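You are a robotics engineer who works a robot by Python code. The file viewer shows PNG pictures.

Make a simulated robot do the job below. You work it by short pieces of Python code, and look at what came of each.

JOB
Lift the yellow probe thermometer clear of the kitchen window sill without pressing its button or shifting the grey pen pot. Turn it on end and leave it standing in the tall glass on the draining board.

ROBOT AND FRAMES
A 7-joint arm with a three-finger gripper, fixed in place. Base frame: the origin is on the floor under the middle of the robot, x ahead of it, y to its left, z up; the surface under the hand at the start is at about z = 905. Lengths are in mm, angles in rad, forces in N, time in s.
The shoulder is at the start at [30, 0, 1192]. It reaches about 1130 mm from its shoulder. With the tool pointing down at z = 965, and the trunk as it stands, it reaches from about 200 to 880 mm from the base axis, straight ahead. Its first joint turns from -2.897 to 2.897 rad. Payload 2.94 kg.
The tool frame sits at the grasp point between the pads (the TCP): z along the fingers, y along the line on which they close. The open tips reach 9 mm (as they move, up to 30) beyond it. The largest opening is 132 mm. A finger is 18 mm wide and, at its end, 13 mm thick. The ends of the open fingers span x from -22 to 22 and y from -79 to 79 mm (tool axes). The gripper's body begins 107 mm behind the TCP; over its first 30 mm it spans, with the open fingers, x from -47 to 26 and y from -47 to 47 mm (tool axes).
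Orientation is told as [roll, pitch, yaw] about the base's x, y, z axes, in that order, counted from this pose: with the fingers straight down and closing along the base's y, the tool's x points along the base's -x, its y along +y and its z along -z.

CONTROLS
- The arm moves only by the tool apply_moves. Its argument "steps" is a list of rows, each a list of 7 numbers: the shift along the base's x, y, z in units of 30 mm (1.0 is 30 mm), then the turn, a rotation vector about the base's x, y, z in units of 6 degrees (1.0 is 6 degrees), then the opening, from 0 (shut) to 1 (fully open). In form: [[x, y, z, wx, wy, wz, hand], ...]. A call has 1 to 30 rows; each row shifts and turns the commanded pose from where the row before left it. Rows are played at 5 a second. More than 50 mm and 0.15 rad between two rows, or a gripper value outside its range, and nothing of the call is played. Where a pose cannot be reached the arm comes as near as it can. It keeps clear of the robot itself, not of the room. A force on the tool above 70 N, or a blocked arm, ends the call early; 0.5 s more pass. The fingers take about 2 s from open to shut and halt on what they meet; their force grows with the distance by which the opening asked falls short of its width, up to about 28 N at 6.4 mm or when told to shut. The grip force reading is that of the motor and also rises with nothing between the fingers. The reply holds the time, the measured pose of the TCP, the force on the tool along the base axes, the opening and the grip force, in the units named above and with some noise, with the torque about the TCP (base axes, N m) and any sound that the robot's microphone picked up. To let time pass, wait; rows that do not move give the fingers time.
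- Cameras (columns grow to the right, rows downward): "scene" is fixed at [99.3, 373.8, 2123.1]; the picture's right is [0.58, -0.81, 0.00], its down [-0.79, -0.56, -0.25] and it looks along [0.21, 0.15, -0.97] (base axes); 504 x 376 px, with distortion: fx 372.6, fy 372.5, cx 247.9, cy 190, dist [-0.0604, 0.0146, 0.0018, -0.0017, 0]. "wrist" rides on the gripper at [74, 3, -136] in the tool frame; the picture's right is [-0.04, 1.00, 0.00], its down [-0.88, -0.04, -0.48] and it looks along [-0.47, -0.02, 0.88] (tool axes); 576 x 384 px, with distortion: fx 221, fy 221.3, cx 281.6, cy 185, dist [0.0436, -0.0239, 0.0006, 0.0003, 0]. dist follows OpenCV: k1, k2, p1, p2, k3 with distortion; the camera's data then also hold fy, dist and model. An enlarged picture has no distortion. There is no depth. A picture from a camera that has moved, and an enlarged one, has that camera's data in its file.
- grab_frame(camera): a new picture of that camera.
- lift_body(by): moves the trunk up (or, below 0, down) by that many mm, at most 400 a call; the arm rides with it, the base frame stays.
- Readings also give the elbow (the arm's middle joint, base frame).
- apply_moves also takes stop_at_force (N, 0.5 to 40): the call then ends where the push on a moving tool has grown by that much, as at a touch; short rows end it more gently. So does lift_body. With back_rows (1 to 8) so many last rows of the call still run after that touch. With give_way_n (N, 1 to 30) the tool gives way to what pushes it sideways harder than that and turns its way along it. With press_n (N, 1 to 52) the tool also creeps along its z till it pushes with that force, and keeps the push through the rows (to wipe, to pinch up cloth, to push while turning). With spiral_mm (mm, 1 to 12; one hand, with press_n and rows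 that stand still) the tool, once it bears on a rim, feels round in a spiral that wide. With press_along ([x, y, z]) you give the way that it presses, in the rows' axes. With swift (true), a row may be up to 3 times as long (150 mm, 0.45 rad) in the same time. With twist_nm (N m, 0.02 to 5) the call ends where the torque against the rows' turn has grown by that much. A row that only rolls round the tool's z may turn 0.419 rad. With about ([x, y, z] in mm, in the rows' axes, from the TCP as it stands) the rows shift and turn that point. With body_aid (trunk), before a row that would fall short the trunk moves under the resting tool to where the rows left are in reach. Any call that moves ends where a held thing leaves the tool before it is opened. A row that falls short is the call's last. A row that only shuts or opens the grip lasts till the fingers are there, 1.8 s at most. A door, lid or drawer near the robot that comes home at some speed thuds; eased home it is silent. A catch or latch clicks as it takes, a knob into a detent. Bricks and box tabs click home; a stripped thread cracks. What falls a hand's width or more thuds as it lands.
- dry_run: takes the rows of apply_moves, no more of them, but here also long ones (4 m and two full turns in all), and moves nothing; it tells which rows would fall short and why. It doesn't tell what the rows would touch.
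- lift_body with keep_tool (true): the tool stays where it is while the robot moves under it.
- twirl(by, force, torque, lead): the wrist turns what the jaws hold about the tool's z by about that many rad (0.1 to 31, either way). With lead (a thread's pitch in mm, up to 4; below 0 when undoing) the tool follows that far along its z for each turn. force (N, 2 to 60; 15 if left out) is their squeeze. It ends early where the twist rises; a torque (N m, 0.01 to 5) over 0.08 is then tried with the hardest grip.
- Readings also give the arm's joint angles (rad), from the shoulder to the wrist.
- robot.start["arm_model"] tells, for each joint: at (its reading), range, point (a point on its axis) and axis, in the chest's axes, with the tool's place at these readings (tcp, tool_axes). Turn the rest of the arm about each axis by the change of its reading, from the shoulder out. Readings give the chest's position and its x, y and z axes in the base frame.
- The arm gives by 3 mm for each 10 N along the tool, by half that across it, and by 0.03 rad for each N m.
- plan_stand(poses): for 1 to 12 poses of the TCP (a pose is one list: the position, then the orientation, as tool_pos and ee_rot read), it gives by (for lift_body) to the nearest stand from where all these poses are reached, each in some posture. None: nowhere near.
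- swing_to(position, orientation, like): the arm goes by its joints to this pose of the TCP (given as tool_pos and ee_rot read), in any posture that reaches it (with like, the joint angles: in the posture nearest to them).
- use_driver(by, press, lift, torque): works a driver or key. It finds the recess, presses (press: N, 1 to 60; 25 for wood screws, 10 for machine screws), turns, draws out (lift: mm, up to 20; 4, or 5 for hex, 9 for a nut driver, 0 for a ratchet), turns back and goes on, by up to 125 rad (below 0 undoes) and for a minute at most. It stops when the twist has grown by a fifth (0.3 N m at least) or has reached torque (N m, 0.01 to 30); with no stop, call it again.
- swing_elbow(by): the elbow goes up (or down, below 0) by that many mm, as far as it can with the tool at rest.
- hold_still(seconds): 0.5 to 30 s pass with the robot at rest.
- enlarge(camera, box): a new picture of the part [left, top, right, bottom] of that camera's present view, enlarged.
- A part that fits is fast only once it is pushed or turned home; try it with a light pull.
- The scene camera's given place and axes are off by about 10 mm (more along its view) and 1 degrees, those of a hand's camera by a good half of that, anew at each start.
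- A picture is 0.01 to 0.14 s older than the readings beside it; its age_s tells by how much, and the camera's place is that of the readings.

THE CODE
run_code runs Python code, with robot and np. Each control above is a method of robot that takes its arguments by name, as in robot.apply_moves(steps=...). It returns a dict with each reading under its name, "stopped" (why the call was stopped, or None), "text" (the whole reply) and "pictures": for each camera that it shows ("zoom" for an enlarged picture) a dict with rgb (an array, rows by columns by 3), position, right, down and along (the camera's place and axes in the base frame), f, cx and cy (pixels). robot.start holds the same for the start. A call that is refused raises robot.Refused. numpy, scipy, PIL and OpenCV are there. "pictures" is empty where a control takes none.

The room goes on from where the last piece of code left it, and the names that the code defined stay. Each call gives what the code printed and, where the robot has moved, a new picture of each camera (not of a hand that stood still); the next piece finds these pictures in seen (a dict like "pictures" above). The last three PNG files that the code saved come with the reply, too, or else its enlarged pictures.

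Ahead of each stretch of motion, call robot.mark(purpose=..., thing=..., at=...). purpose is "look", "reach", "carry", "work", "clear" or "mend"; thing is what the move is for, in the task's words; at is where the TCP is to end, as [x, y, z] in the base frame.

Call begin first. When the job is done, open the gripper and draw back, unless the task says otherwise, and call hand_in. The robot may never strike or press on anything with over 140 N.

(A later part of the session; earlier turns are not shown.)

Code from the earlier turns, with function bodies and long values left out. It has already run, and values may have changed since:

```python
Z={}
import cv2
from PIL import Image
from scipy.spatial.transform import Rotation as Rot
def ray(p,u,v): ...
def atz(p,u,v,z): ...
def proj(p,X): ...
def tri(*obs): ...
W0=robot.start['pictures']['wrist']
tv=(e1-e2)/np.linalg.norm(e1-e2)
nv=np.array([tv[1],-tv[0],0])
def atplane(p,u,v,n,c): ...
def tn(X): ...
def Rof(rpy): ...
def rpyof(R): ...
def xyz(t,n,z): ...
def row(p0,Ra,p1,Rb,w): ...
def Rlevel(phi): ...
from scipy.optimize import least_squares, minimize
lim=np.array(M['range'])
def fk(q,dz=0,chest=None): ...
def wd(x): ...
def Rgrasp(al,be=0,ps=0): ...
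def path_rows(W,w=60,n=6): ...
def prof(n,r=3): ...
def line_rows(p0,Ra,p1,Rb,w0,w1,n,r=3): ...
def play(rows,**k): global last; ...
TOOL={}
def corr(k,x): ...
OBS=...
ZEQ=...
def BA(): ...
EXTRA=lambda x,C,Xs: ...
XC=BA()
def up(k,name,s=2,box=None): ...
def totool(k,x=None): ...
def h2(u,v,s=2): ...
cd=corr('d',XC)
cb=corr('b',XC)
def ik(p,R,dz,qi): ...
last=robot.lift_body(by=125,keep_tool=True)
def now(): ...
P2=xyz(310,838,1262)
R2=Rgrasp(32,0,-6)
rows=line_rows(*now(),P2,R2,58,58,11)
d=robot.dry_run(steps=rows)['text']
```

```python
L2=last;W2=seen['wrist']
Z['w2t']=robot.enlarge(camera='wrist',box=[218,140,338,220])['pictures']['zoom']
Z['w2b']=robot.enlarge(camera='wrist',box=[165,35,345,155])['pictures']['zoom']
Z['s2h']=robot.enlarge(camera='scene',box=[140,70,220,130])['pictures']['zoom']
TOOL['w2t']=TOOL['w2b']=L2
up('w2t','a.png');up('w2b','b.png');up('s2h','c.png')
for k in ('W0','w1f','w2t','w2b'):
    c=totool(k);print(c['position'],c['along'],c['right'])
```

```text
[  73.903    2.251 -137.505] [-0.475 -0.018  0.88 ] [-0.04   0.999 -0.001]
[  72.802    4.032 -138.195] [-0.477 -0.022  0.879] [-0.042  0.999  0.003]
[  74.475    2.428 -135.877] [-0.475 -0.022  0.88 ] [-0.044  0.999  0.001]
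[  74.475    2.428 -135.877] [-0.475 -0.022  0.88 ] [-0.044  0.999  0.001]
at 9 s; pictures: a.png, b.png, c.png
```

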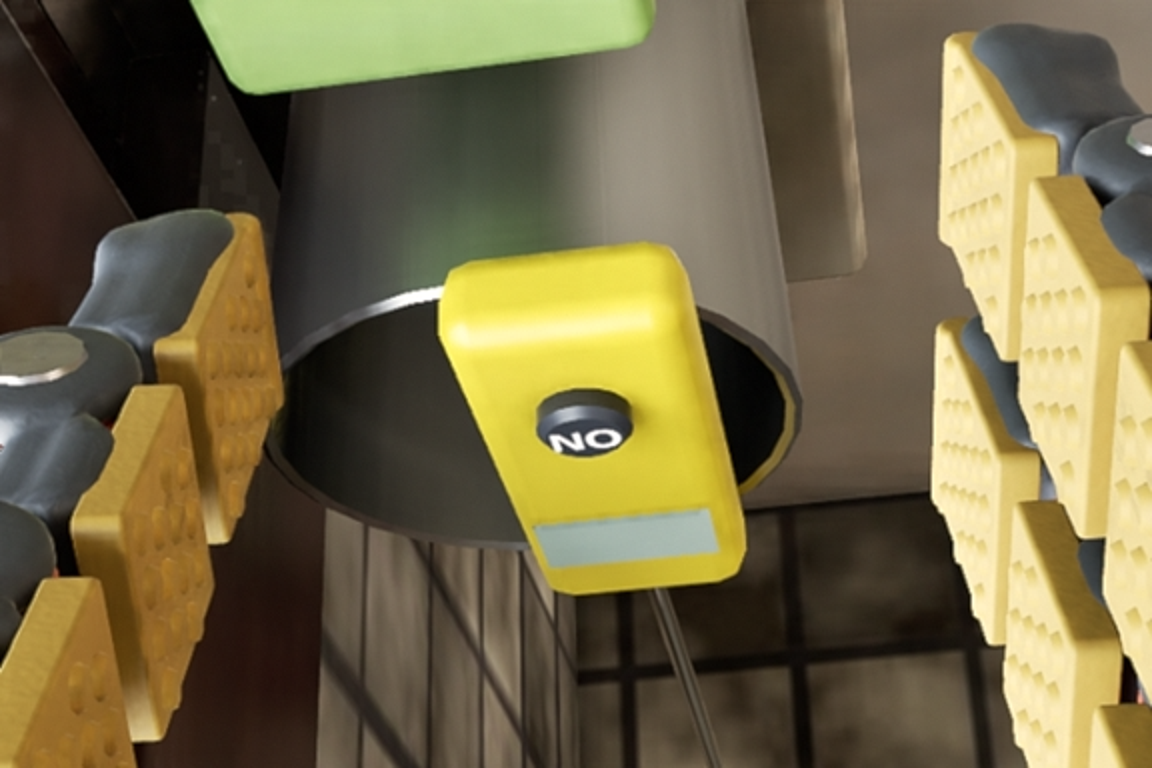

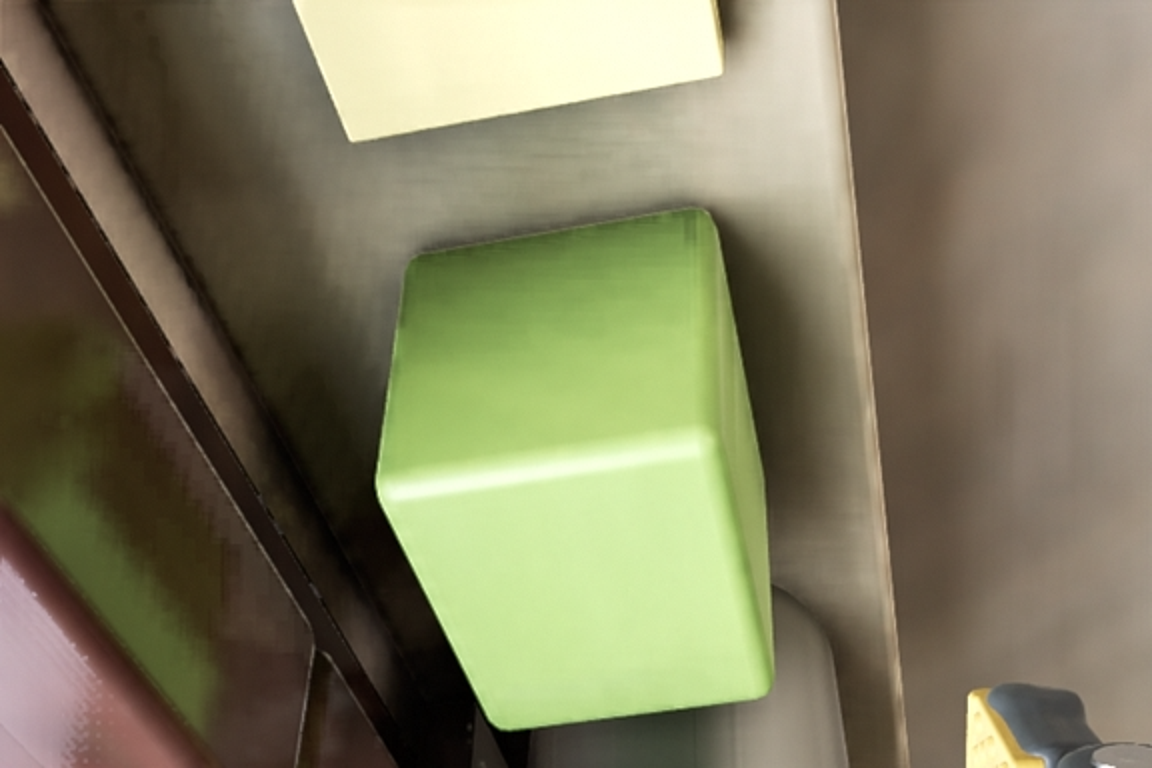

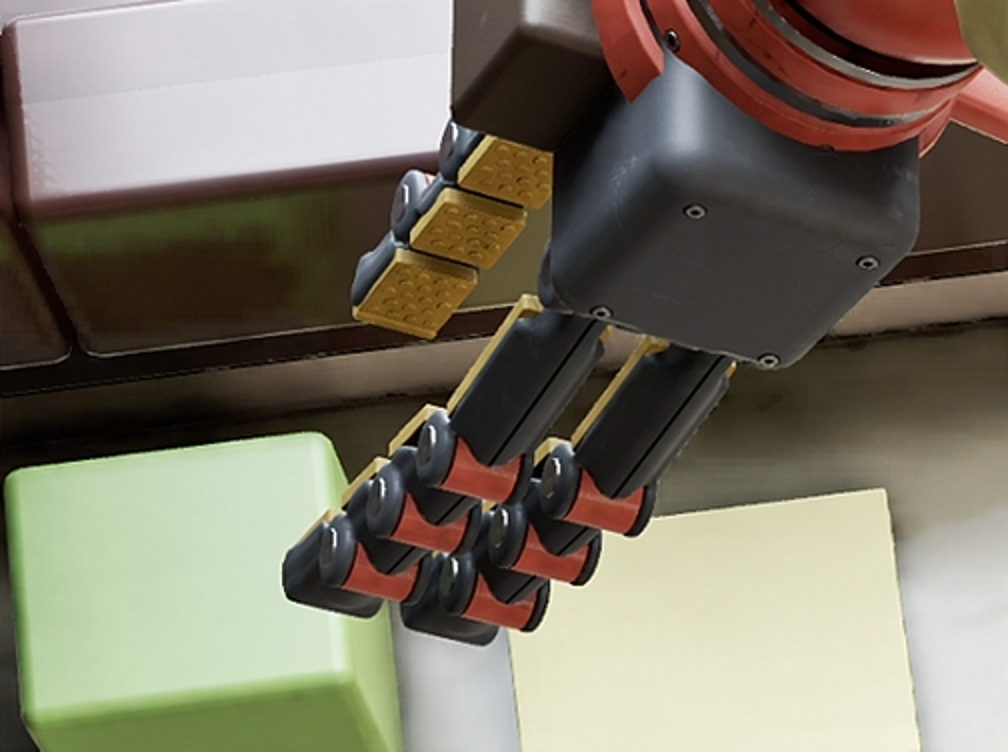

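```python
H=lambda k,u,v:(k,*h2(u,v))
for n in ('thN','thF'): OBS.pop(n,None)
ZEQ=[e for e in ZEQ if e[0]!='thN']
OBS['noteFL'].append(H('w2b',722,75));OBS['noteBL'].append(H('w2b',351,143))
OBS['boxFR'].append(H('w2b',716,445));OBS['boxBR'].append(H('w2b',382,503));OBS['boxBL'].append(H('w2b',498,729));OBS['boxFL'].append(H('w2b',765,695))
OBS['dFL']=[H('d',302,313),H('w2t',550,568)];OBS['dFR']=[H('d',400,302),H('w2t',533,524)]
OBS['dNL']=[H('d',309,470),H('w2t',719,553)];OBS['dNR']=[H('d',407,458),H('w2t',709,509)]
OBS['btn']=[H('d',603,342),H('w2t',585,438)]
ZEQ+=[('dFL','dFR',0,.5),('dFL','dNL',0,.5),('dFL','dNR',0,.5)]
OBS['tp1']=[H('s2h',436,334),H('w2t',260,216)];OBS['tp2']=[H('s2h',355,311),H('w2t',283,402)]
OBS['tb1']=[H('s2h',476,281),H('w2t',191,343)];OBS['tb2']=[H('s2h',395,258),H('w2t',229,541)]
OBS['potc']=[H('d',448,349),H('w2t',535,425)]
del OBS['potc']
def intool(X,L): return Rof(L['ee_rot']).T@(X-np.array(L['tool_pos']))
def EXTRA(x,C,Xs):
    r=[]
    for a,c in (('tp1','tp2'),('tb1','tb2')):
        A=intool(Xs[a],L2);B=intool(Xs[c],L2)
        r+=[(A[0]+B[0])/2/.7,(A[1]+28.65)/1,(B[1]+28.65)/1,(A[2]-B[2])/.5]
    # open fingertips, with the mount as read at this stop
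    c=totool('w2t',x);c={**W0,**{k:c[k] for k in ('position','right','down','along')}}
    pts=[atz(c,140+(u+.5)/5-.5,130+(v+.5)/5-.5,8.5) for u,v in [(1172,102),(1153,190),(1143,268),(1130,360),(257,229),(285,335)]]
    pts=np.array(pts);r+=[pts[:4,0].mean()/1,pts[4:,0].mean()/1,(pts[:4,1].mean()-66)/.8,(pts[4:,1].mean()+66)/.8]
    return r
XC=BA()
Xs=dict(zip(OBS,XC[17:].reshape(-1,3)))
for n in ('tp1','tp2','tb1','tb2'): print(n,intool(Xs[n],L2))
cd=corr('d',XC);cw=corr('w2t',XC)
PR=[(cd,*h2(*a)) for a in [(185,360),(470,113),(707,255),(430,589),(640,485),(270,186),(620,145)]]+[(cw,*h2(*a)) for a in [(440,287),(330,324),(700,307),(803,400),(745,498),(520,550),(370,526),(266,440)]]
o=least_squares(lambda y:[np.linalg.norm(atz(c,u,v,y[2])[:2]-y[:2])-y[3] for c,u,v in PR],np.r_[xyz(510,880,1135),50]);POT=o.x;print('pot',tn(o.x[:3]),o.x[3],o.fun)
```

```text
cost 19.317323301784185 n 158
scene [ 3.605  5.556 -2.618] [ 0.006 -1.332  0.665] wrist [ 1.555  1.297 -2.728] [-0.432  0.024  0.345]
glass [ 296.186  345.166 1066.3     40.905   32.308] [0.828 0.951 2.296 0.313 0.627]
ccorner [404.8 335.  906. ] [2.5 2.  2.7]
sponge [-87.3 759.8 938. ] [1.9 1.6 6.5]
boxFR [ 355.7  844.4 1126.4] [1.3 1.6 2.2]
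boxBR [ 357.2  909.9 1126.5] [1.2 2.4 2.4]
boxBL [ 430.7  909.2 1126.2] [1.4 2.2 2.3]
boxFL [ 430.   844.4 1126. ] [1.6 1.8 2.2]
noteFL [ 323.2  836.4 1065.5] [1.1 1.4 2.9]
noteBL [ 324.   909.7 1065.5] [1.  1.9 2.9]
clothRF [-400.5  833.9 1059.7] [3.7 1.4 4.4]
clothRB [-404.3  930.1 1059.7] [4.3 1.8 4.5]
sink [-217.   802.   906.7] [1.9 1.5 2.6]
drain [-415.1  639.3  752.9] [ 8.8  4.2 22.7]
sillFLb [ 613.3  808.1 1048. ] [3.1 3.7 4. ]
dFL [ 524.2  876.4 1168.8] [1.7 1.9 1.6]
dFR [ 506.2  876.4 1168.8] [1.7 1.9 1.6]
dNL [ 524.2  844.8 1168.8] [1.8 1.8 1.6]
dNR [ 506.4  844.8 1168.8] [1.7 1.7 1.6]
btn [ 468.8  861.3 1173.2] [1.6 1.9 1.9]
tp1 [ 313.3  866.8 1236.9] [0.8 1.1 1.4]
tp2 [ 328.2  868.6 1246.3] [0.9 1.2 1.4]
tb1 [ 300.8  867.2 1256.9] [0.8 1.1 1.3]
tb2 [ 315.5  868.4 1266.1] [0.8 1.2 1.3]
tp1 [  8.76  -28.103  27.134]
tp2 [ -8.923 -28.343  27.162]
tb1 [  8.518 -29.747   3.582]
tb2 [ -8.802 -29.335   3.62 ]
pot [ 503.233  876.149 1150.936] 49.13965908116079 [ 0.053 -0.209  0.746 -0.221 -2.421  0.819  1.426  0.393  0.185  0.206
  0.638  1.075 -0.382 -0.824 -1.486]
at 9 s; pictures: none, as the robot has not moved
```

```python
from scipy.spatial import ConvexHull
def sph(n=300):
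    i=np.arange(n)+.5;ph=np.arccos(1-2*i/n);th=np.pi*(1+5**.5)*i
    return np.c_[np.cos(th)*np.sin(ph),np.sin(th)*np.sin(ph),np.cos(ph)]
SP=sph()
def rbox(L,Wd,T,r):
    cs=np.array([[a,b_,c] for a in (r,L-r) for b_ in (-Wd/2+r,Wd/2-r) for c in (-T/2+r,T/2-r)])
    return (cs[:,None]+r*SP[None]).reshape(-1,3)
def ycont(k):
    im=Z[k]['rgb'];hsv=cv2.cvtColor(np.ascontiguousarray(im),cv2.COLOR_RGB2HSV)
    m=((hsv[...,0]>=23)&(hsv[...,0]<=33)&(hsv[...,1]>150)&(hsv[...,2]>120)).astype(np.uint8)
    m=cv2.morphologyEx(m,cv2.MORPH_OPEN,np.ones((5,5),np.uint8))
    cs,_=cv2.findContours(m,cv2.RETR_EXTERNAL,cv2.CHAIN_APPROX_NONE)
    return max(cs,key=cv2.contourArea)[::6,0].astype(float)
def bodypts(y):
    a=Rot.from_rotvec([0,0,y[3]]).apply(tv);Rb=np.stack([a,np.cross([0,0,1],a),[0,0,1]],1)
    return rbox(*y[4:8])@Rb.T+xyz(*y[:3])
def fitbody(keys):
    CT={k:ycont(k) for k in keys};C={k:corr(k,XC) for k in keys}
    def f(y):
        X=bodypts(y);r=[(y[2]+y[6]/2-Xs['dFL'][2]+.2)*10]
        for k in keys:
            E=ConvexHull(proj(C[k],X)).equations;r+=list((CT[k]@E[:,:2].T+E[:,2]).max(1)+.4)
        return r
    o=least_squares(f,[444,860,1160,0.001,100,38,18,5],loss='soft_l1',diff_step=None,x_scale=[1,1,1,.01,1,1,1,1]);print(o.x,np.degrees(o.x[3]),np.std(o.fun));return o.x
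BD=fitbody(['d','w2t'])
def Rg2(al,ga):
    R=Rgrasp(al);Rr=Rot.from_rotvec(R[:,0]*np.radians(ga)).as_matrix()@R
    return Rr
def gpose(al,ga,s0=15.5,h0=2.7):
    R=Rg2(al,ga);corner=xyz(BD[0]+s0,BD[1]+BD[5]/2,POT[2]+h0)
    return corner-R@np.array([9,-BD[5]/2,29.3]),R
for al,ga in [(35,5),(35,6),(35,7),(35,8),(38,5),(38,6),(38,7),(40,4),(40,5),(40,6),(40,7)]:
    p,R=gpose(al,ga);wv=p-268*R[:,2]
    rows=path_rows([now(),(p-40*R[:,2],R),(p,R),(p+[0,0,25]-4*nv,R)],58,5)
    print(al,ga,tn(p),tn(R[:,2]),np.linalg.norm(wv-[30,0,1315.5]).round(1),robot.dry_run(steps=rows)['text'][:150])
```

```text
[ 455.468  860.891 1161.007    0.012   84.872   37.382    9.625    0.209] 0.6679549342249347 15.590175503600078
35 5 [ 462.533  858.408 1181.374] [ 0.571  0.087 -0.816] 882.1 would fall short: row 5, 7, 10 (row 5: the arm is stretched; short by 18.0 mm and 0.017 rad; no clear posture reaches the last pose from here; it does
35 6 [ 462.747  857.93  1181.067] [ 0.57   0.105 -0.815] 877.5 would fall short: row 7, 9 (row 7: the arm is stretched; short by 8.0 mm and 0.0 rad; the last pose is in reach with the trunk moved by 100.0 mm; with
35 7 [ 462.966  857.459 1180.754] [ 0.569  0.122 -0.813] 872.9 would fall short: row 10 (row 10: the arm is stretched; short by 9.0 mm and 0.0 rad; the last pose is in reach with the trunk moved by 50.0 mm; with b
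35 8 [ 463.19   856.995 1180.435] [ 0.568  0.139 -0.811] 868.3 every row is in reach
38 5 [ 461.093  858.408 1180.894] [ 0.613  0.087 -0.785] 876.6 would fall short: row 7, 9 (row 7: the arm is stretched; short by 8.0 mm and 0.0 rad; the last pose is in reach with the trunk moved by 100.0 mm; with
38 6 [ 461.323  857.93  1180.6  ] [ 0.612  0.105 -0.784] 872.0 would fall short: row 11 (row 11: the arm is stretched; short by 5.0 mm and 0.0 rad; the last pose is in reach with the trunk moved by 50.0 mm; with b
38 7 [ 461.558  857.459 1180.299] [ 0.611  0.122 -0.782] 867.4 every row is in reach
40 4 [ 459.913  858.892 1180.813] [ 0.641  0.07  -0.764] 877.8 would fall short: row 6, 8, 10 (row 6: the arm is stretched; short by 8.0 mm and 0.0 rad; no clear posture reaches the last pose from here; it does wi
40 5 [ 460.147  858.408 1180.533] [ 0.64   0.087 -0.763] 873.2 would fall short: row 9 (row 9: the arm is stretched; short by 7.0 mm and 0.0 rad; the last pose is in reach with the trunk moved by 50.0 mm; with bod
40 6 [ 460.388  857.93  1180.247] [ 0.639  0.105 -0.762] 868.5 every row is in reach
40 7 [ 460.633  857.459 1179.954] [ 0.638  0.122 -0.76 ] 863.9 every row is in reach
at 9 s; pictures: scene, wrist
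```

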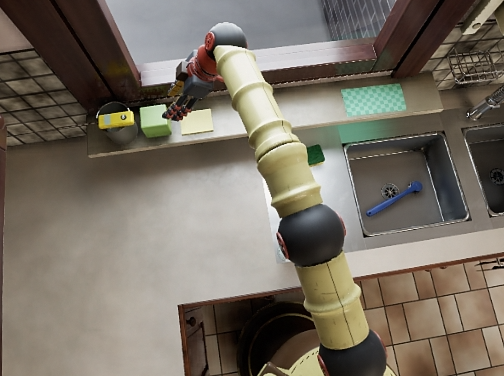

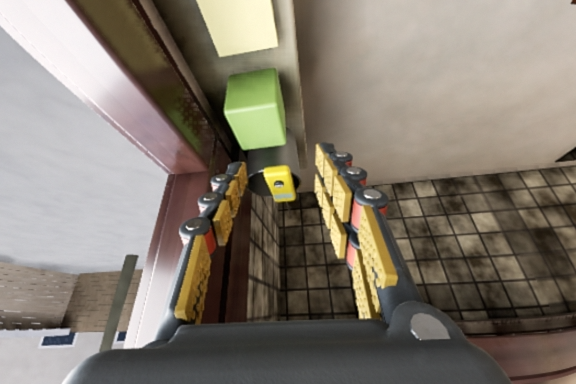

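```python
OUT={'d':[(300,308),(500,284),(700,258),(738,262),(763,300),(768,380),(771,435),(762,461),(700,476),(500,499),(300,524),(245,524),(219,492),(215,400),(214,335),(228,318)],
'w2t':[(480,260),(560,250),(640,242),(672,252),(690,285),(715,400),(746,535),(738,572),(690,584),(600,593),(558,590),(530,540),(490,448),(441,335),(440,300),(449,272)]}
def ycont(k): return np.array([h2(*a) for a in OUT[k]])
BD=fitbody(['d','w2t'])
for al,ga in [(35,5),(35,6),(35,7),(35,8),(38,5),(38,6),(38,7),(40,4),(40,5),(40,6),(40,7)]:
    p,R=gpose(al,ga);wv=p-268*R[:,2]
    rows=path_rows([now(),(p-40*R[:,2],R),(p,R),(p+[0,0,25]-4*nv,R)],58,5)
    print(al,ga,tn(p),np.linalg.norm(wv-[30,0,1315.5]).round(1),robot.dry_run(steps=rows)['text'][:110])
def overlay(k,polys,name,x=None):
    im=np.ascontiguousarray(np.array(Image.fromarray(Z[k]['rgb']).resize((Z[k]['rgb'].shape[1]*2,Z[k]['rgb'].shape[0]*2),Image.BICUBIC)))
    c=corr(k,XC if x is None else x)
    for X,hull in polys:
        uv=proj(c,X)*2+.5
        if hull: uv=uv[ConvexHull(uv).vertices]
        cv2.polylines(im,[np.round(uv).astype(np.int32)],True,(255,0,255),1,cv2.LINE_AA)
    Image.fromarray(im).save(name)
def circ(c,r): 
    a=np.linspace(0,2*np.pi,80);return np.array(c)+r*np.c_[np.cos(a),np.sin(a),0*a]
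for k,n in (('d','a.png'),('w2t','b.png')): overlay(k,[(bodypts(BD),1),(circ(POT[:3],POT[3]),0)],n)
```

```text
[ 443.58   861.433 1159.703    0.01    99.067   39.523   17.766    5.995] 0.5972617509877385 0.8098922395553106
35 5 [ 450.699  858.955 1181.297] 878.2 would fall short: row 6, 8, 10 (row 6: the arm is stretched; short by 8.0 mm and 0.0 rad; the last pose is in 
35 6 [ 450.924  858.479 1180.976] 873.6 would fall short: row 9 (row 9: the arm is stretched; short by 9.0 mm and 0.0 rad; the last pose is in reach w
35 7 [ 451.153  858.01  1180.648] 869.0 every row is in reach
35 8 [ 451.388  857.548 1180.313] 864.4 every row is in reach
38 5 [ 449.262  858.955 1180.821] 872.9 would fall short: row 9 (row 9: the arm is stretched; short by 8.0 mm and 0.0 rad; the last pose is in reach w
38 6 [ 449.504  858.479 1180.511] 868.2 every row is in reach
38 7 [ 449.75   858.01  1180.196] 863.6 every row is in reach
40 4 [ 448.073  859.438 1180.755] 874.2 would fall short: row 9 (row 9: the arm is stretched; short by 9.0 mm and 0.0 rad; the last pose is in reach w
40 5 [ 448.32   858.955 1180.461] 869.5 every row is in reach
40 6 [ 448.572  858.479 1180.161] 864.9 every row is in reach
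40 7 [ 448.829  858.01  1179.854] 860.2 every row is in reach
at 9 s; pictures: scene, wrist, a.png, b.png
```

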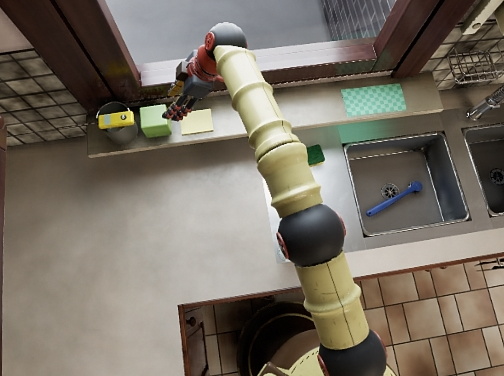

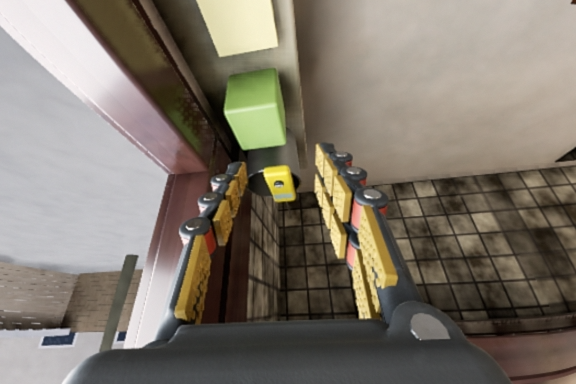

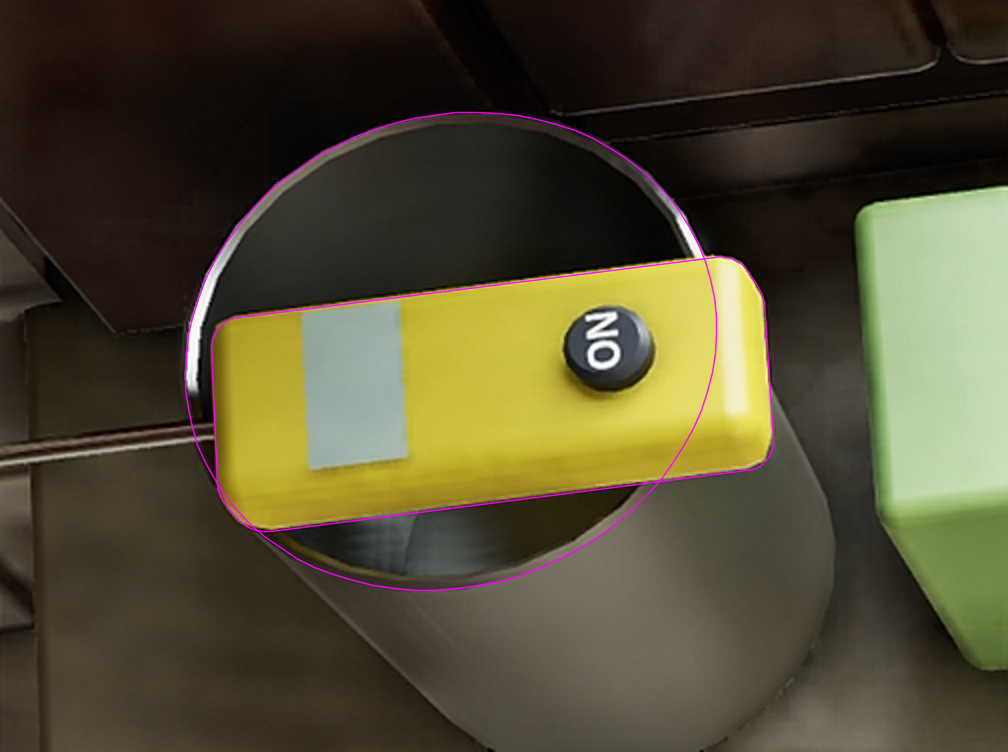

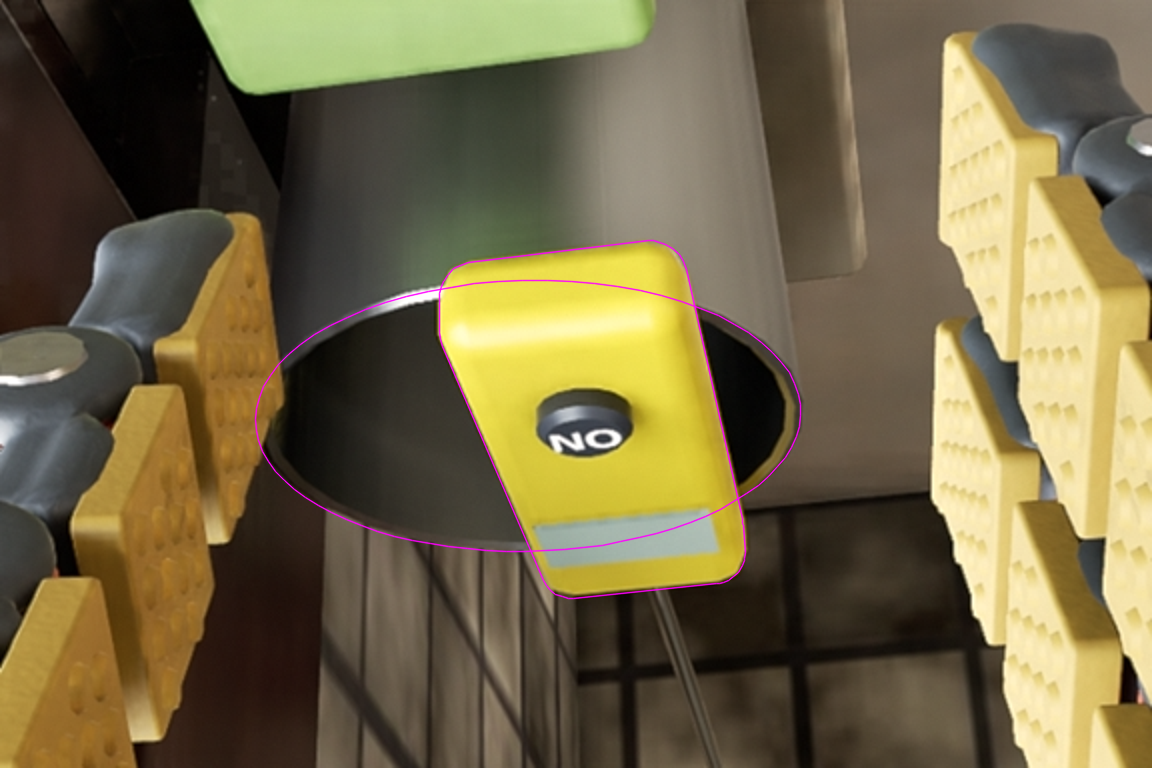

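```python
G,RG=gpose(40,7)
robot.mark(purpose='reach',thing='yellow probe thermometer',at=[float(v) for v in G])
P3=G-32*RG[:,2]
rows=line_rows(*now(),P3,RG,58,58,8)
d=robot.dry_run(steps=rows)['text'];print(d)
if 'every row' in d: play(rows)
print(P3,rpyof(RG))
L3=last
Z['w3']=robot.enlarge(camera='wrist',box=[208,110,358,210])['pictures']['zoom'];TOOL['w3']=L3
Z['s3']=robot.enlarge(camera='scene',box=[92,90,156,138])['pictures']['zoom']
for k,n in (('s3','a.png'),('w3','b.png')): overlay(k,[(bodypts(BD),1),(circ(POT[:3],POT[3]),0)],n)
```

```text
every row is in reach
clock: 11.5
tool_pos: [316.3, 905.2, 1202.3]
ee_rot: [-0.122, -0.698, 2.337]
force: [-0.3, 0.6, -0.8]
wrist_torque: [0.02, 0.0, 0.02]
width: 57.3
finger_force: 0.1
joint angles: [-1.105, 1.112, 0.105, 0.552, 0.691, 1.077, -1.435]
elbow: [220.6, 378.1, 1454.5]
joints allow a turn about the tool's z of: [4.363, -1.571]
trunk travel left (down, up): [-381.0, 159.0]
chest position: [4.8, 10.4, 1314.2]
chest axes: [[1.0, 0.0, -0.0035], [0.0, 1.0, -0.0075], [0.0035, 0.0075, 1.0]]
[ 314.467  902.304 1204.185] [-0.122 -0.698  2.341]
at 11 s; pictures: scene, wrist, a.png, b.png
```

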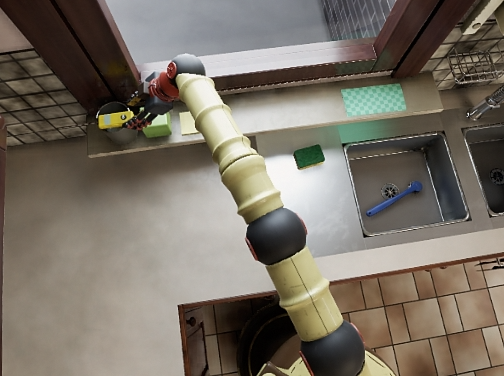

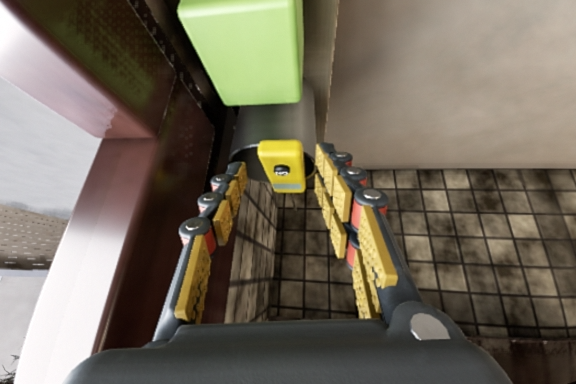

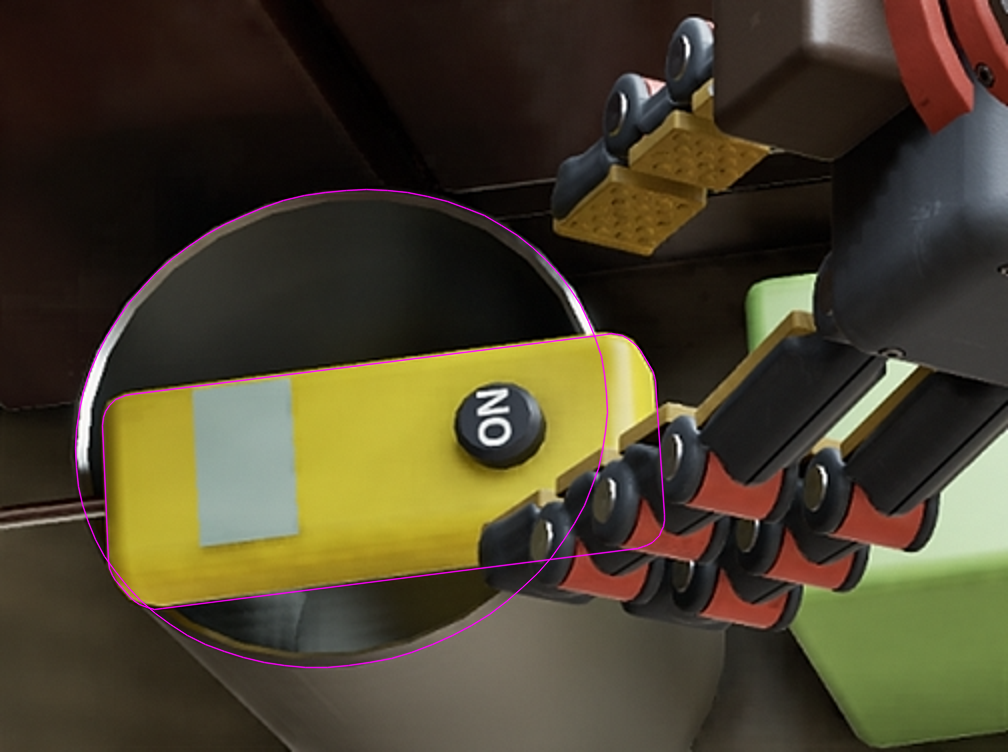

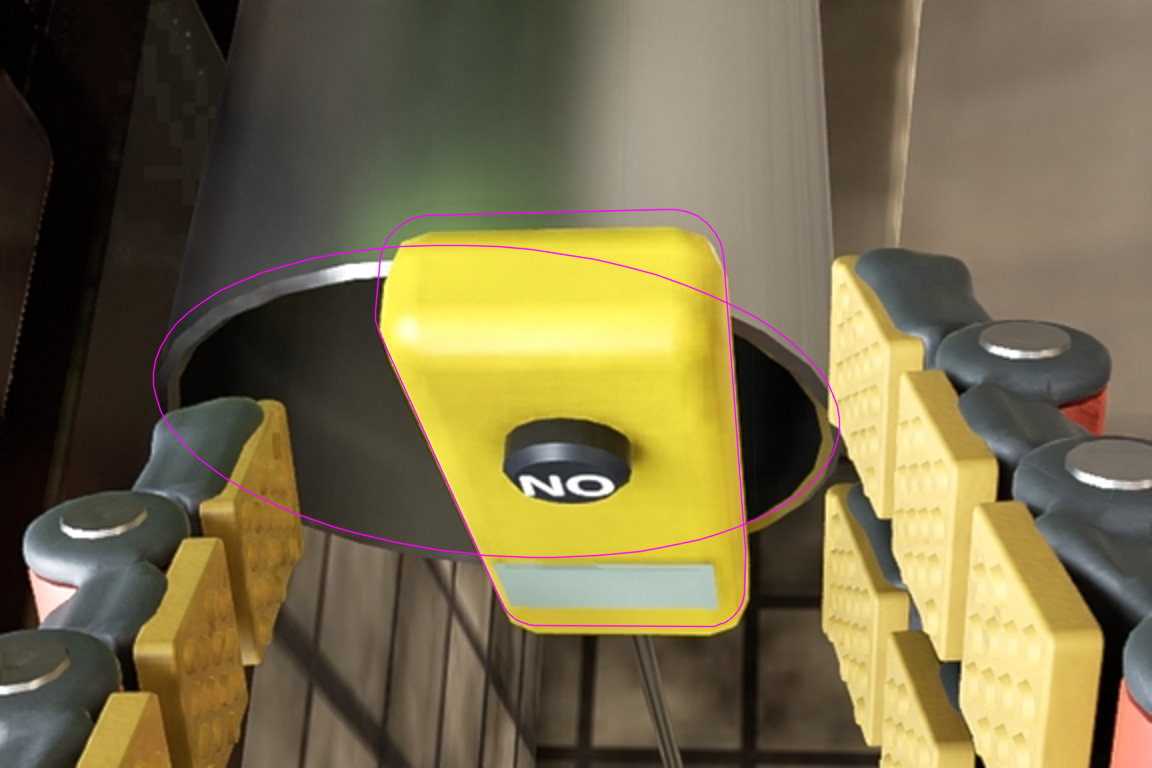

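```python
cs=corr('s3',XC);cw=corr('w3',XC)
def T2(a,b_,cs=None,cw=None): return tri((cs,*h2(*a)),(cw,*h2(*b_)))
pp={'tp1':((652,249),(283,403)),'tp2':((555,226),(303,551)),'tb1':((707,203),(228,506)),'tb2':((611,179),(258,664)),
'dFL':((192,391),(511,609)),'dFR':((290,379),(492,563)),'dNL':((200,547),(717,609)),'dNR':((298,535),(714,565)),'btn':((494,419),(567,486))}
Q={}
for n,(a,b_) in pp.items():
    Q[n],e=T2(a,b_,cs,cw);print(n,tn(Q[n]),e,intool(Q[n],L3),tn(Q[n]-Xs[n]) if n[0]!='t' else intool(Q[n],L3)-intool(Xs[n],L2))
print(totool('w3')['position'])
for i in range(3):
    g=robot.grab_frame(camera='wrist');print(g['text'][:200],g['pictures']['wrist']['position'])
```

```text
tp1 [ 436.388  886.736 1181.438] [0.6, 0.6] [  7.815 -26.529  24.082] [-0.945  1.574 -3.052]
tp2 [ 450.767  887.264 1192.135] [0.7, 0.7] [-10.078 -26.864  25.178] [-1.154  1.479 -1.983]
tb1 [ 421.721  885.081 1199.248] [0.1, 0.1] [  7.611 -27.757   0.984] [-0.906  1.989 -2.598]
tb2 [ 435.728  885.295 1209.95 ] [0.2, 0.2] [ -9.998 -27.811   1.8  ] [-1.196  1.524 -1.82 ]
dFL [ 523.754  875.587 1171.117] [0.1, 0.1] [-52.448  -7.297  86.228] [-0.446 -0.846  2.317]
dFR [ 506.08   875.839 1170.737] [0.1, 0.1] [-38.664  -8.97   75.283] [-0.144 -0.572  1.982]
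dNL [ 523.488  844.267 1170.768] [0.2, 0.2] [-51.916  23.79   82.426] [-0.686 -0.557  1.934]
dNR [ 505.787  844.198 1170.84 ] [0.1, 0.1] [-38.401  22.392  71.081] [-0.63  -0.644  2.02 ]
btn [ 468.159  860.263 1175.846] [0.2, 0.2] [-12.843   2.88   45.29 ] [-0.644 -1.018  2.609]
[  72.948    3.921 -137.222]
taken [ 400.7  787.8 1259.4]
taken [ 400.7  787.8 1259.4]
taken [ 400.7  787.8 1259.4]
at 11 s; pictures: none, as the robot has not moved
```

```python
dO=np.mean([Q[n]-Xs[n] for n in ('dFL','dFR','dNL','dNR','btn')],0)
R3=Rof(L3['ee_rot'])
Pest=np.mean([Q[n]-R3@intool(Xs[n],L2) for n in ('tp1','tp2','tb1','tb2')],0)
D=G+dO-Pest;print(tn(dO),tn(Pest),tn(D),R3.T@D)
rows=line_rows(Pest,RG,Pest+D,RG,58,58,8,2)
d=robot.dry_run(steps=rows)['text'];print(d)
if 'every row' in d: play(rows,stop_at_force=3)
L4=last
Z['w4']=robot.enlarge(camera='wrist',box=[208,120,358,220])['pictures']['zoom'];TOOL['w4']=L4
Z['s4']=robot.enlarge(camera='scene',box=[92,90,156,138])['pictures']['zoom']
print(Z['w4']['position']-Z['w3']['position'],D)
up('s4','a.png');up('w4','b.png')
```

```text
[-0.51  -0.727  2.172] [ 428.649  855.523 1204.619] [ 19.671   1.759 -22.593] [-0.556  1.984 29.937]
every row is in reach
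clock: 13.5
tool_pos: [302.8, 919.3, 1179.5]
ee_rot: [-0.122, -0.698, 2.337]
force: [0.0, 0.4, 0.3]
wrist_torque: [0.05, -0.01, 0.0]
width: 57.3
finger_force: 0.2
joint angles: [-1.127, 1.175, 0.086, 0.504, 0.688, 1.065, -1.415]
elbow: [214.0, 390.5, 1429.9]
joints allow a turn about the tool's z of: [4.363, -1.571]
trunk travel left (down, up): [-381.0, 159.0]
chest position: [4.8, 10.6, 1314.2]
chest axes: [[1.0, 0.0, -0.0035], [0.0, 1.0, -0.0077], [0.0035, 0.0077, 1.0]]
[-13.7  15.3 -22.9] [-12.438  15.34  -22.593]
at 14 s; pictures: scene, wrist, a.png, b.png
```

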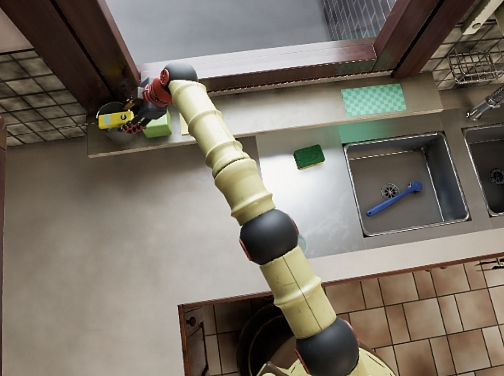

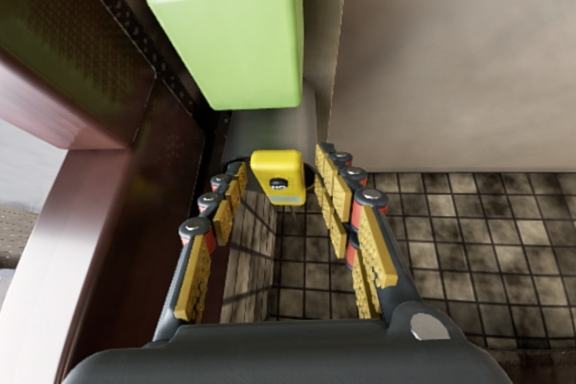

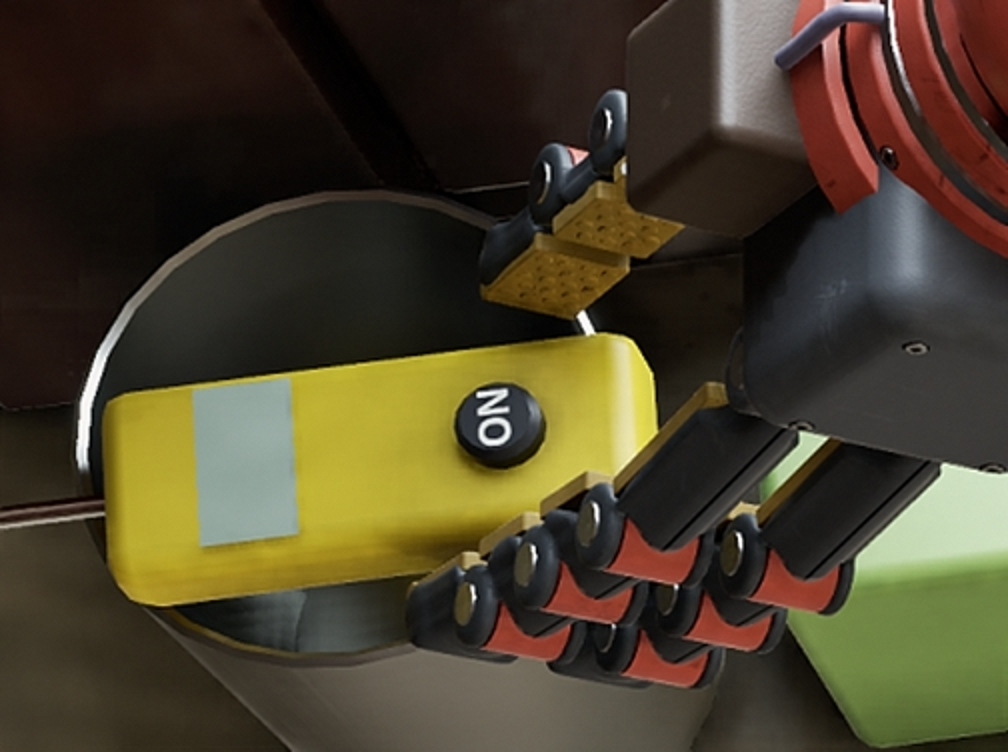

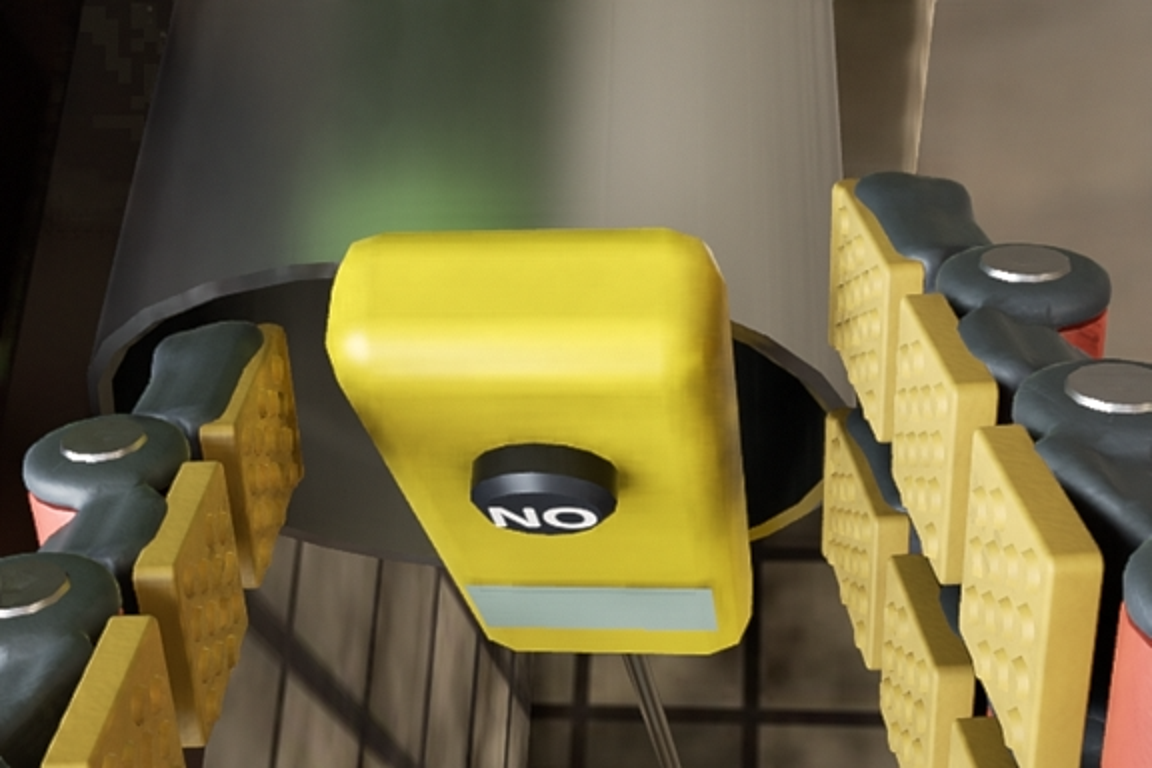

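```python
cs=corr('s4',XC);cw=corr('w4',XC)
pp={'tp1':((577,315),(283,327)),'tp2':((482,293),(303,475)),'tb1':((630,268),(228,430)),'tb2':((537,245),(258,587)),
'dFL':((192,391),(489,628)),'dFR':((290,379),(468,585)),'dNL':((200,547),(717,631)),'dNR':((298,535),(712,588)),'btn':((494,419),(544,518))}
Q4={}
for n,(a,b_) in pp.items():
    Q4[n],e=T2(a,b_,cs,cw);print(n,tn(Q4[n]),e)
dO4=np.mean([Q4[n]-Xs[n] for n in ('dFL','dFR','dNL','dNR','btn')],0)
R4=Rof(L4['ee_rot'])
P4=np.mean([Q4[n]-R4@intool(Xs[n],L2) for n in ('tp1','tp2','tb1','tb2')],0)
print(tn(dO4),'err',tn(P4-dO4-G))
for nm,X in [('thumb low',(9,-20,29.3)),('thumb hi',(-9,-20,29.3)),('f1 a',(20.5,20,29.3)),('f1 b',(5.5,20,29.3)),('f2 a',(-5.5,20,29.3)),('f2 b',(-20.5,20,29.3))]:
    Y=P4-dO4+R4@np.array(X);print(nm,tn(Y)-[BD[0],BD[1],POT[2]],'outside rim by',np.linalg.norm(Y[:2]-POT[:2])-POT[3])
```

```text
tp1 [ 456.547  887.978 1159.072] [0.6, 0.6]
tp2 [ 470.757  888.498 1169.817] [0.7, 0.7]
tb1 [ 441.743  886.487 1177.014] [0.2, 0.2]
tb2 [ 455.426  886.683 1187.697] [0.5, 0.5]
dFL [ 524.039  875.94  1170.19 ] [0.0, 0.0]
dFR [ 506.256  875.933 1170.064] [0.2, 0.2]
dNL [ 523.752  844.696 1169.966] [0.2, 0.2]
dNR [ 506.112  844.759 1169.837] [0.1, 0.1]
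btn [ 468.355  860.613 1175.043] [0.2, 0.2]
[-0.26  -0.37   1.331] err [ 0.047 -0.799  1.142]
thumb low [15.426 19.239  3.859] outside rim by -4.681757152592766
thumb hi [29.216 19.298 15.428] outside rim by -18.35958866050658
f1 a [  9.916 -20.488  -7.261] outside rim by 11.795916129700501
f1 b [ 21.408 -20.438   2.379] outside rim by 2.8080195769085847
f2 a [ 29.835 -20.402   9.449] outside rim by -3.070118587848434
f2 b [ 41.327 -20.352  19.089] outside rim by -9.57144575452596
at 14 s; pictures: none, as the robot has not moved
```

```python
tr=xyz(0,1.1,-1.3)/30
rows=[[*map(float,tr),0,0,0,46/132],[0,0,0,0,0,0,42/132],[0,0,0,0,0,0,31/132],[0,0,0,0,0,0,31/132]]
play(rows)
L5=last
Z['w5']=robot.enlarge(camera='wrist',box=[208,120,358,220])['pictures']['zoom'];TOOL['w5']=L5
Z['s5']=robot.enlarge(camera='scene',box=[92,90,156,138])['pictures']['zoom']
up('s5','a.png');up('w5','b.png')
```

```text
clock: 16.0
tool_pos: [300.5, 916.4, 1182.9]
ee_rot: [-0.118, -0.698, 2.337]
force: [-0.6, 0.7, -0.4]
mean force: [0.07, 0.01, 0.08]
wrist_torque: [-0.01, 0.0, 0.0]
width: 41.6
finger_force: 26.4
joint angles: [-1.129, 1.152, 0.099, 0.525, 0.688, 1.058, -1.419]
elbow: [213.4, 389.4, 1438.2]
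joints allow a turn about the tool's z of: [4.363, -1.571]
trunk travel left (down, up): [-381.0, 159.0]
chest position: [4.4, 10.1, 1314.3]
chest axes: [[1.0, 0.0, -0.0032], [0.0, 1.0, -0.0073], [0.0032, 0.0073, 1.0]]
at 16 s; pictures: scene, wrist, a.png, b.png
```

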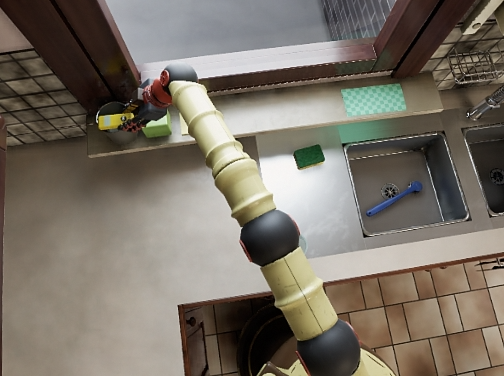

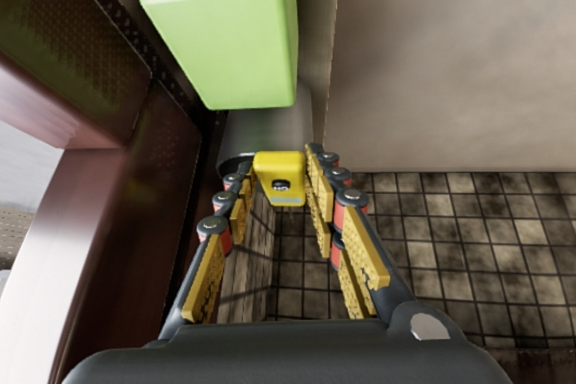

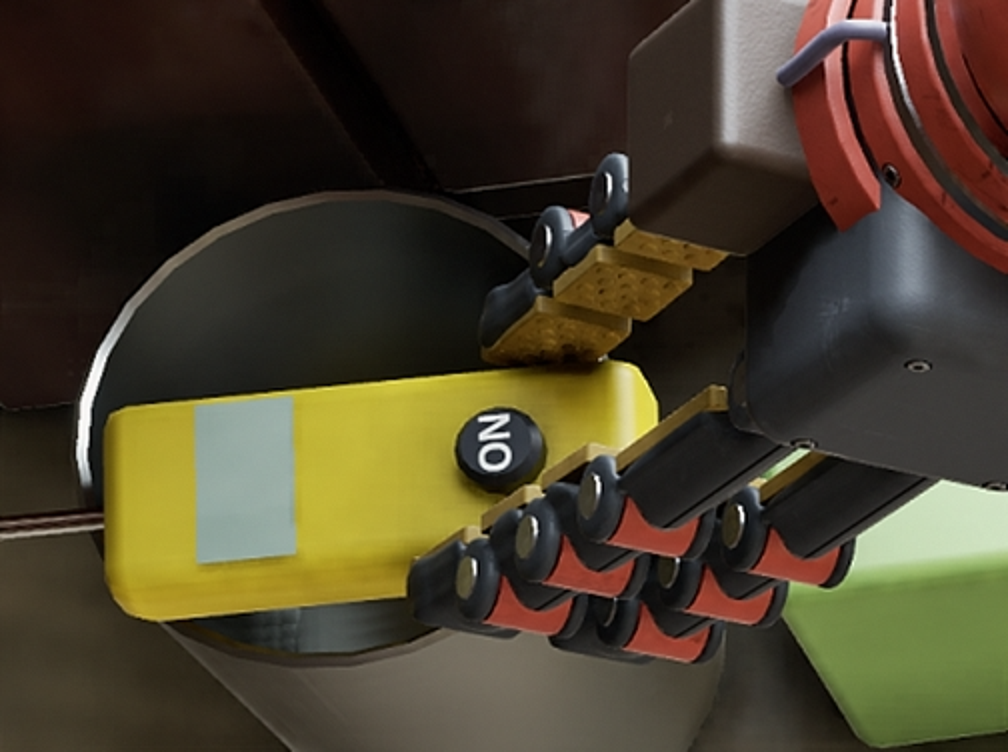

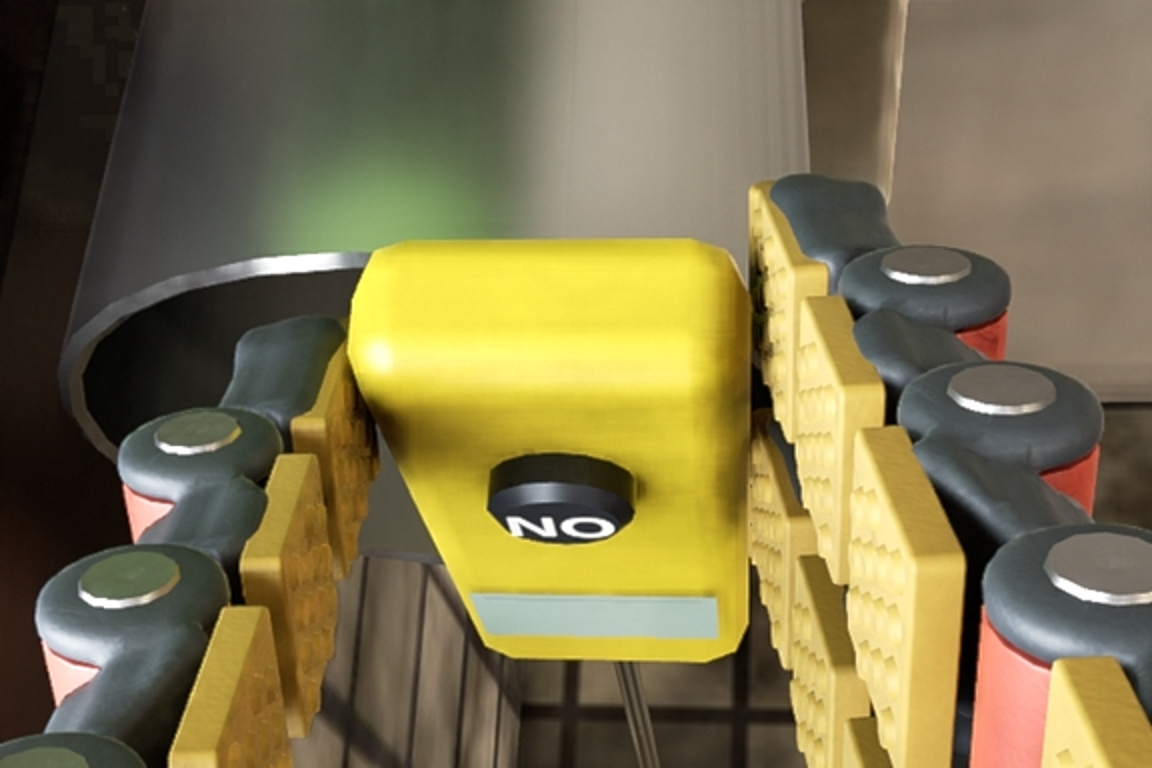

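```python
robot.mark(purpose='carry',thing='yellow probe thermometer',at=[290,355,1140])
p,R=now()
rows=line_rows(p,R,p+xyz(-6,-8,42),R,31,31,5,2)
d=robot.dry_run(steps=rows)['text'];print(d)
if 'every row' in d: play(rows)
L6=last
Z['w6']=robot.enlarge(camera='wrist',box=[208,140,358,240])['pictures']['zoom'];TOOL['w6']=L6
Z['s6']=robot.enlarge(camera='scene',box=[48,85,152,163])['pictures']['zoom']
up('s6','a.png');up('w6','b.png')
```

```text
every row is in reach
clock: 18.1
tool_pos: [299.0, 907.9, 1221.7]
ee_rot: [-0.115, -0.695, 2.333]
force: [-0.1, 1.4, 0.0]
wrist_torque: [-0.03, -0.04, -0.01]
width: 41.6
finger_force: 25.5
joint angles: [-1.124, 1.08, 0.101, 0.565, 0.679, 1.082, -1.401]
elbow: [211.6, 379.4, 1467.9]
joints allow a turn about the tool's z of: [4.363, -1.745]
trunk travel left (down, up): [-381.0, 159.0]
chest position: [4.7, 10.6, 1314.2]
chest axes: [[1.0, 0.0, -0.0034], [0.0, 1.0, -0.0077], [0.0034, 0.0077, 1.0]]
at 18 s; pictures: scene, wrist, a.png, b.png
```

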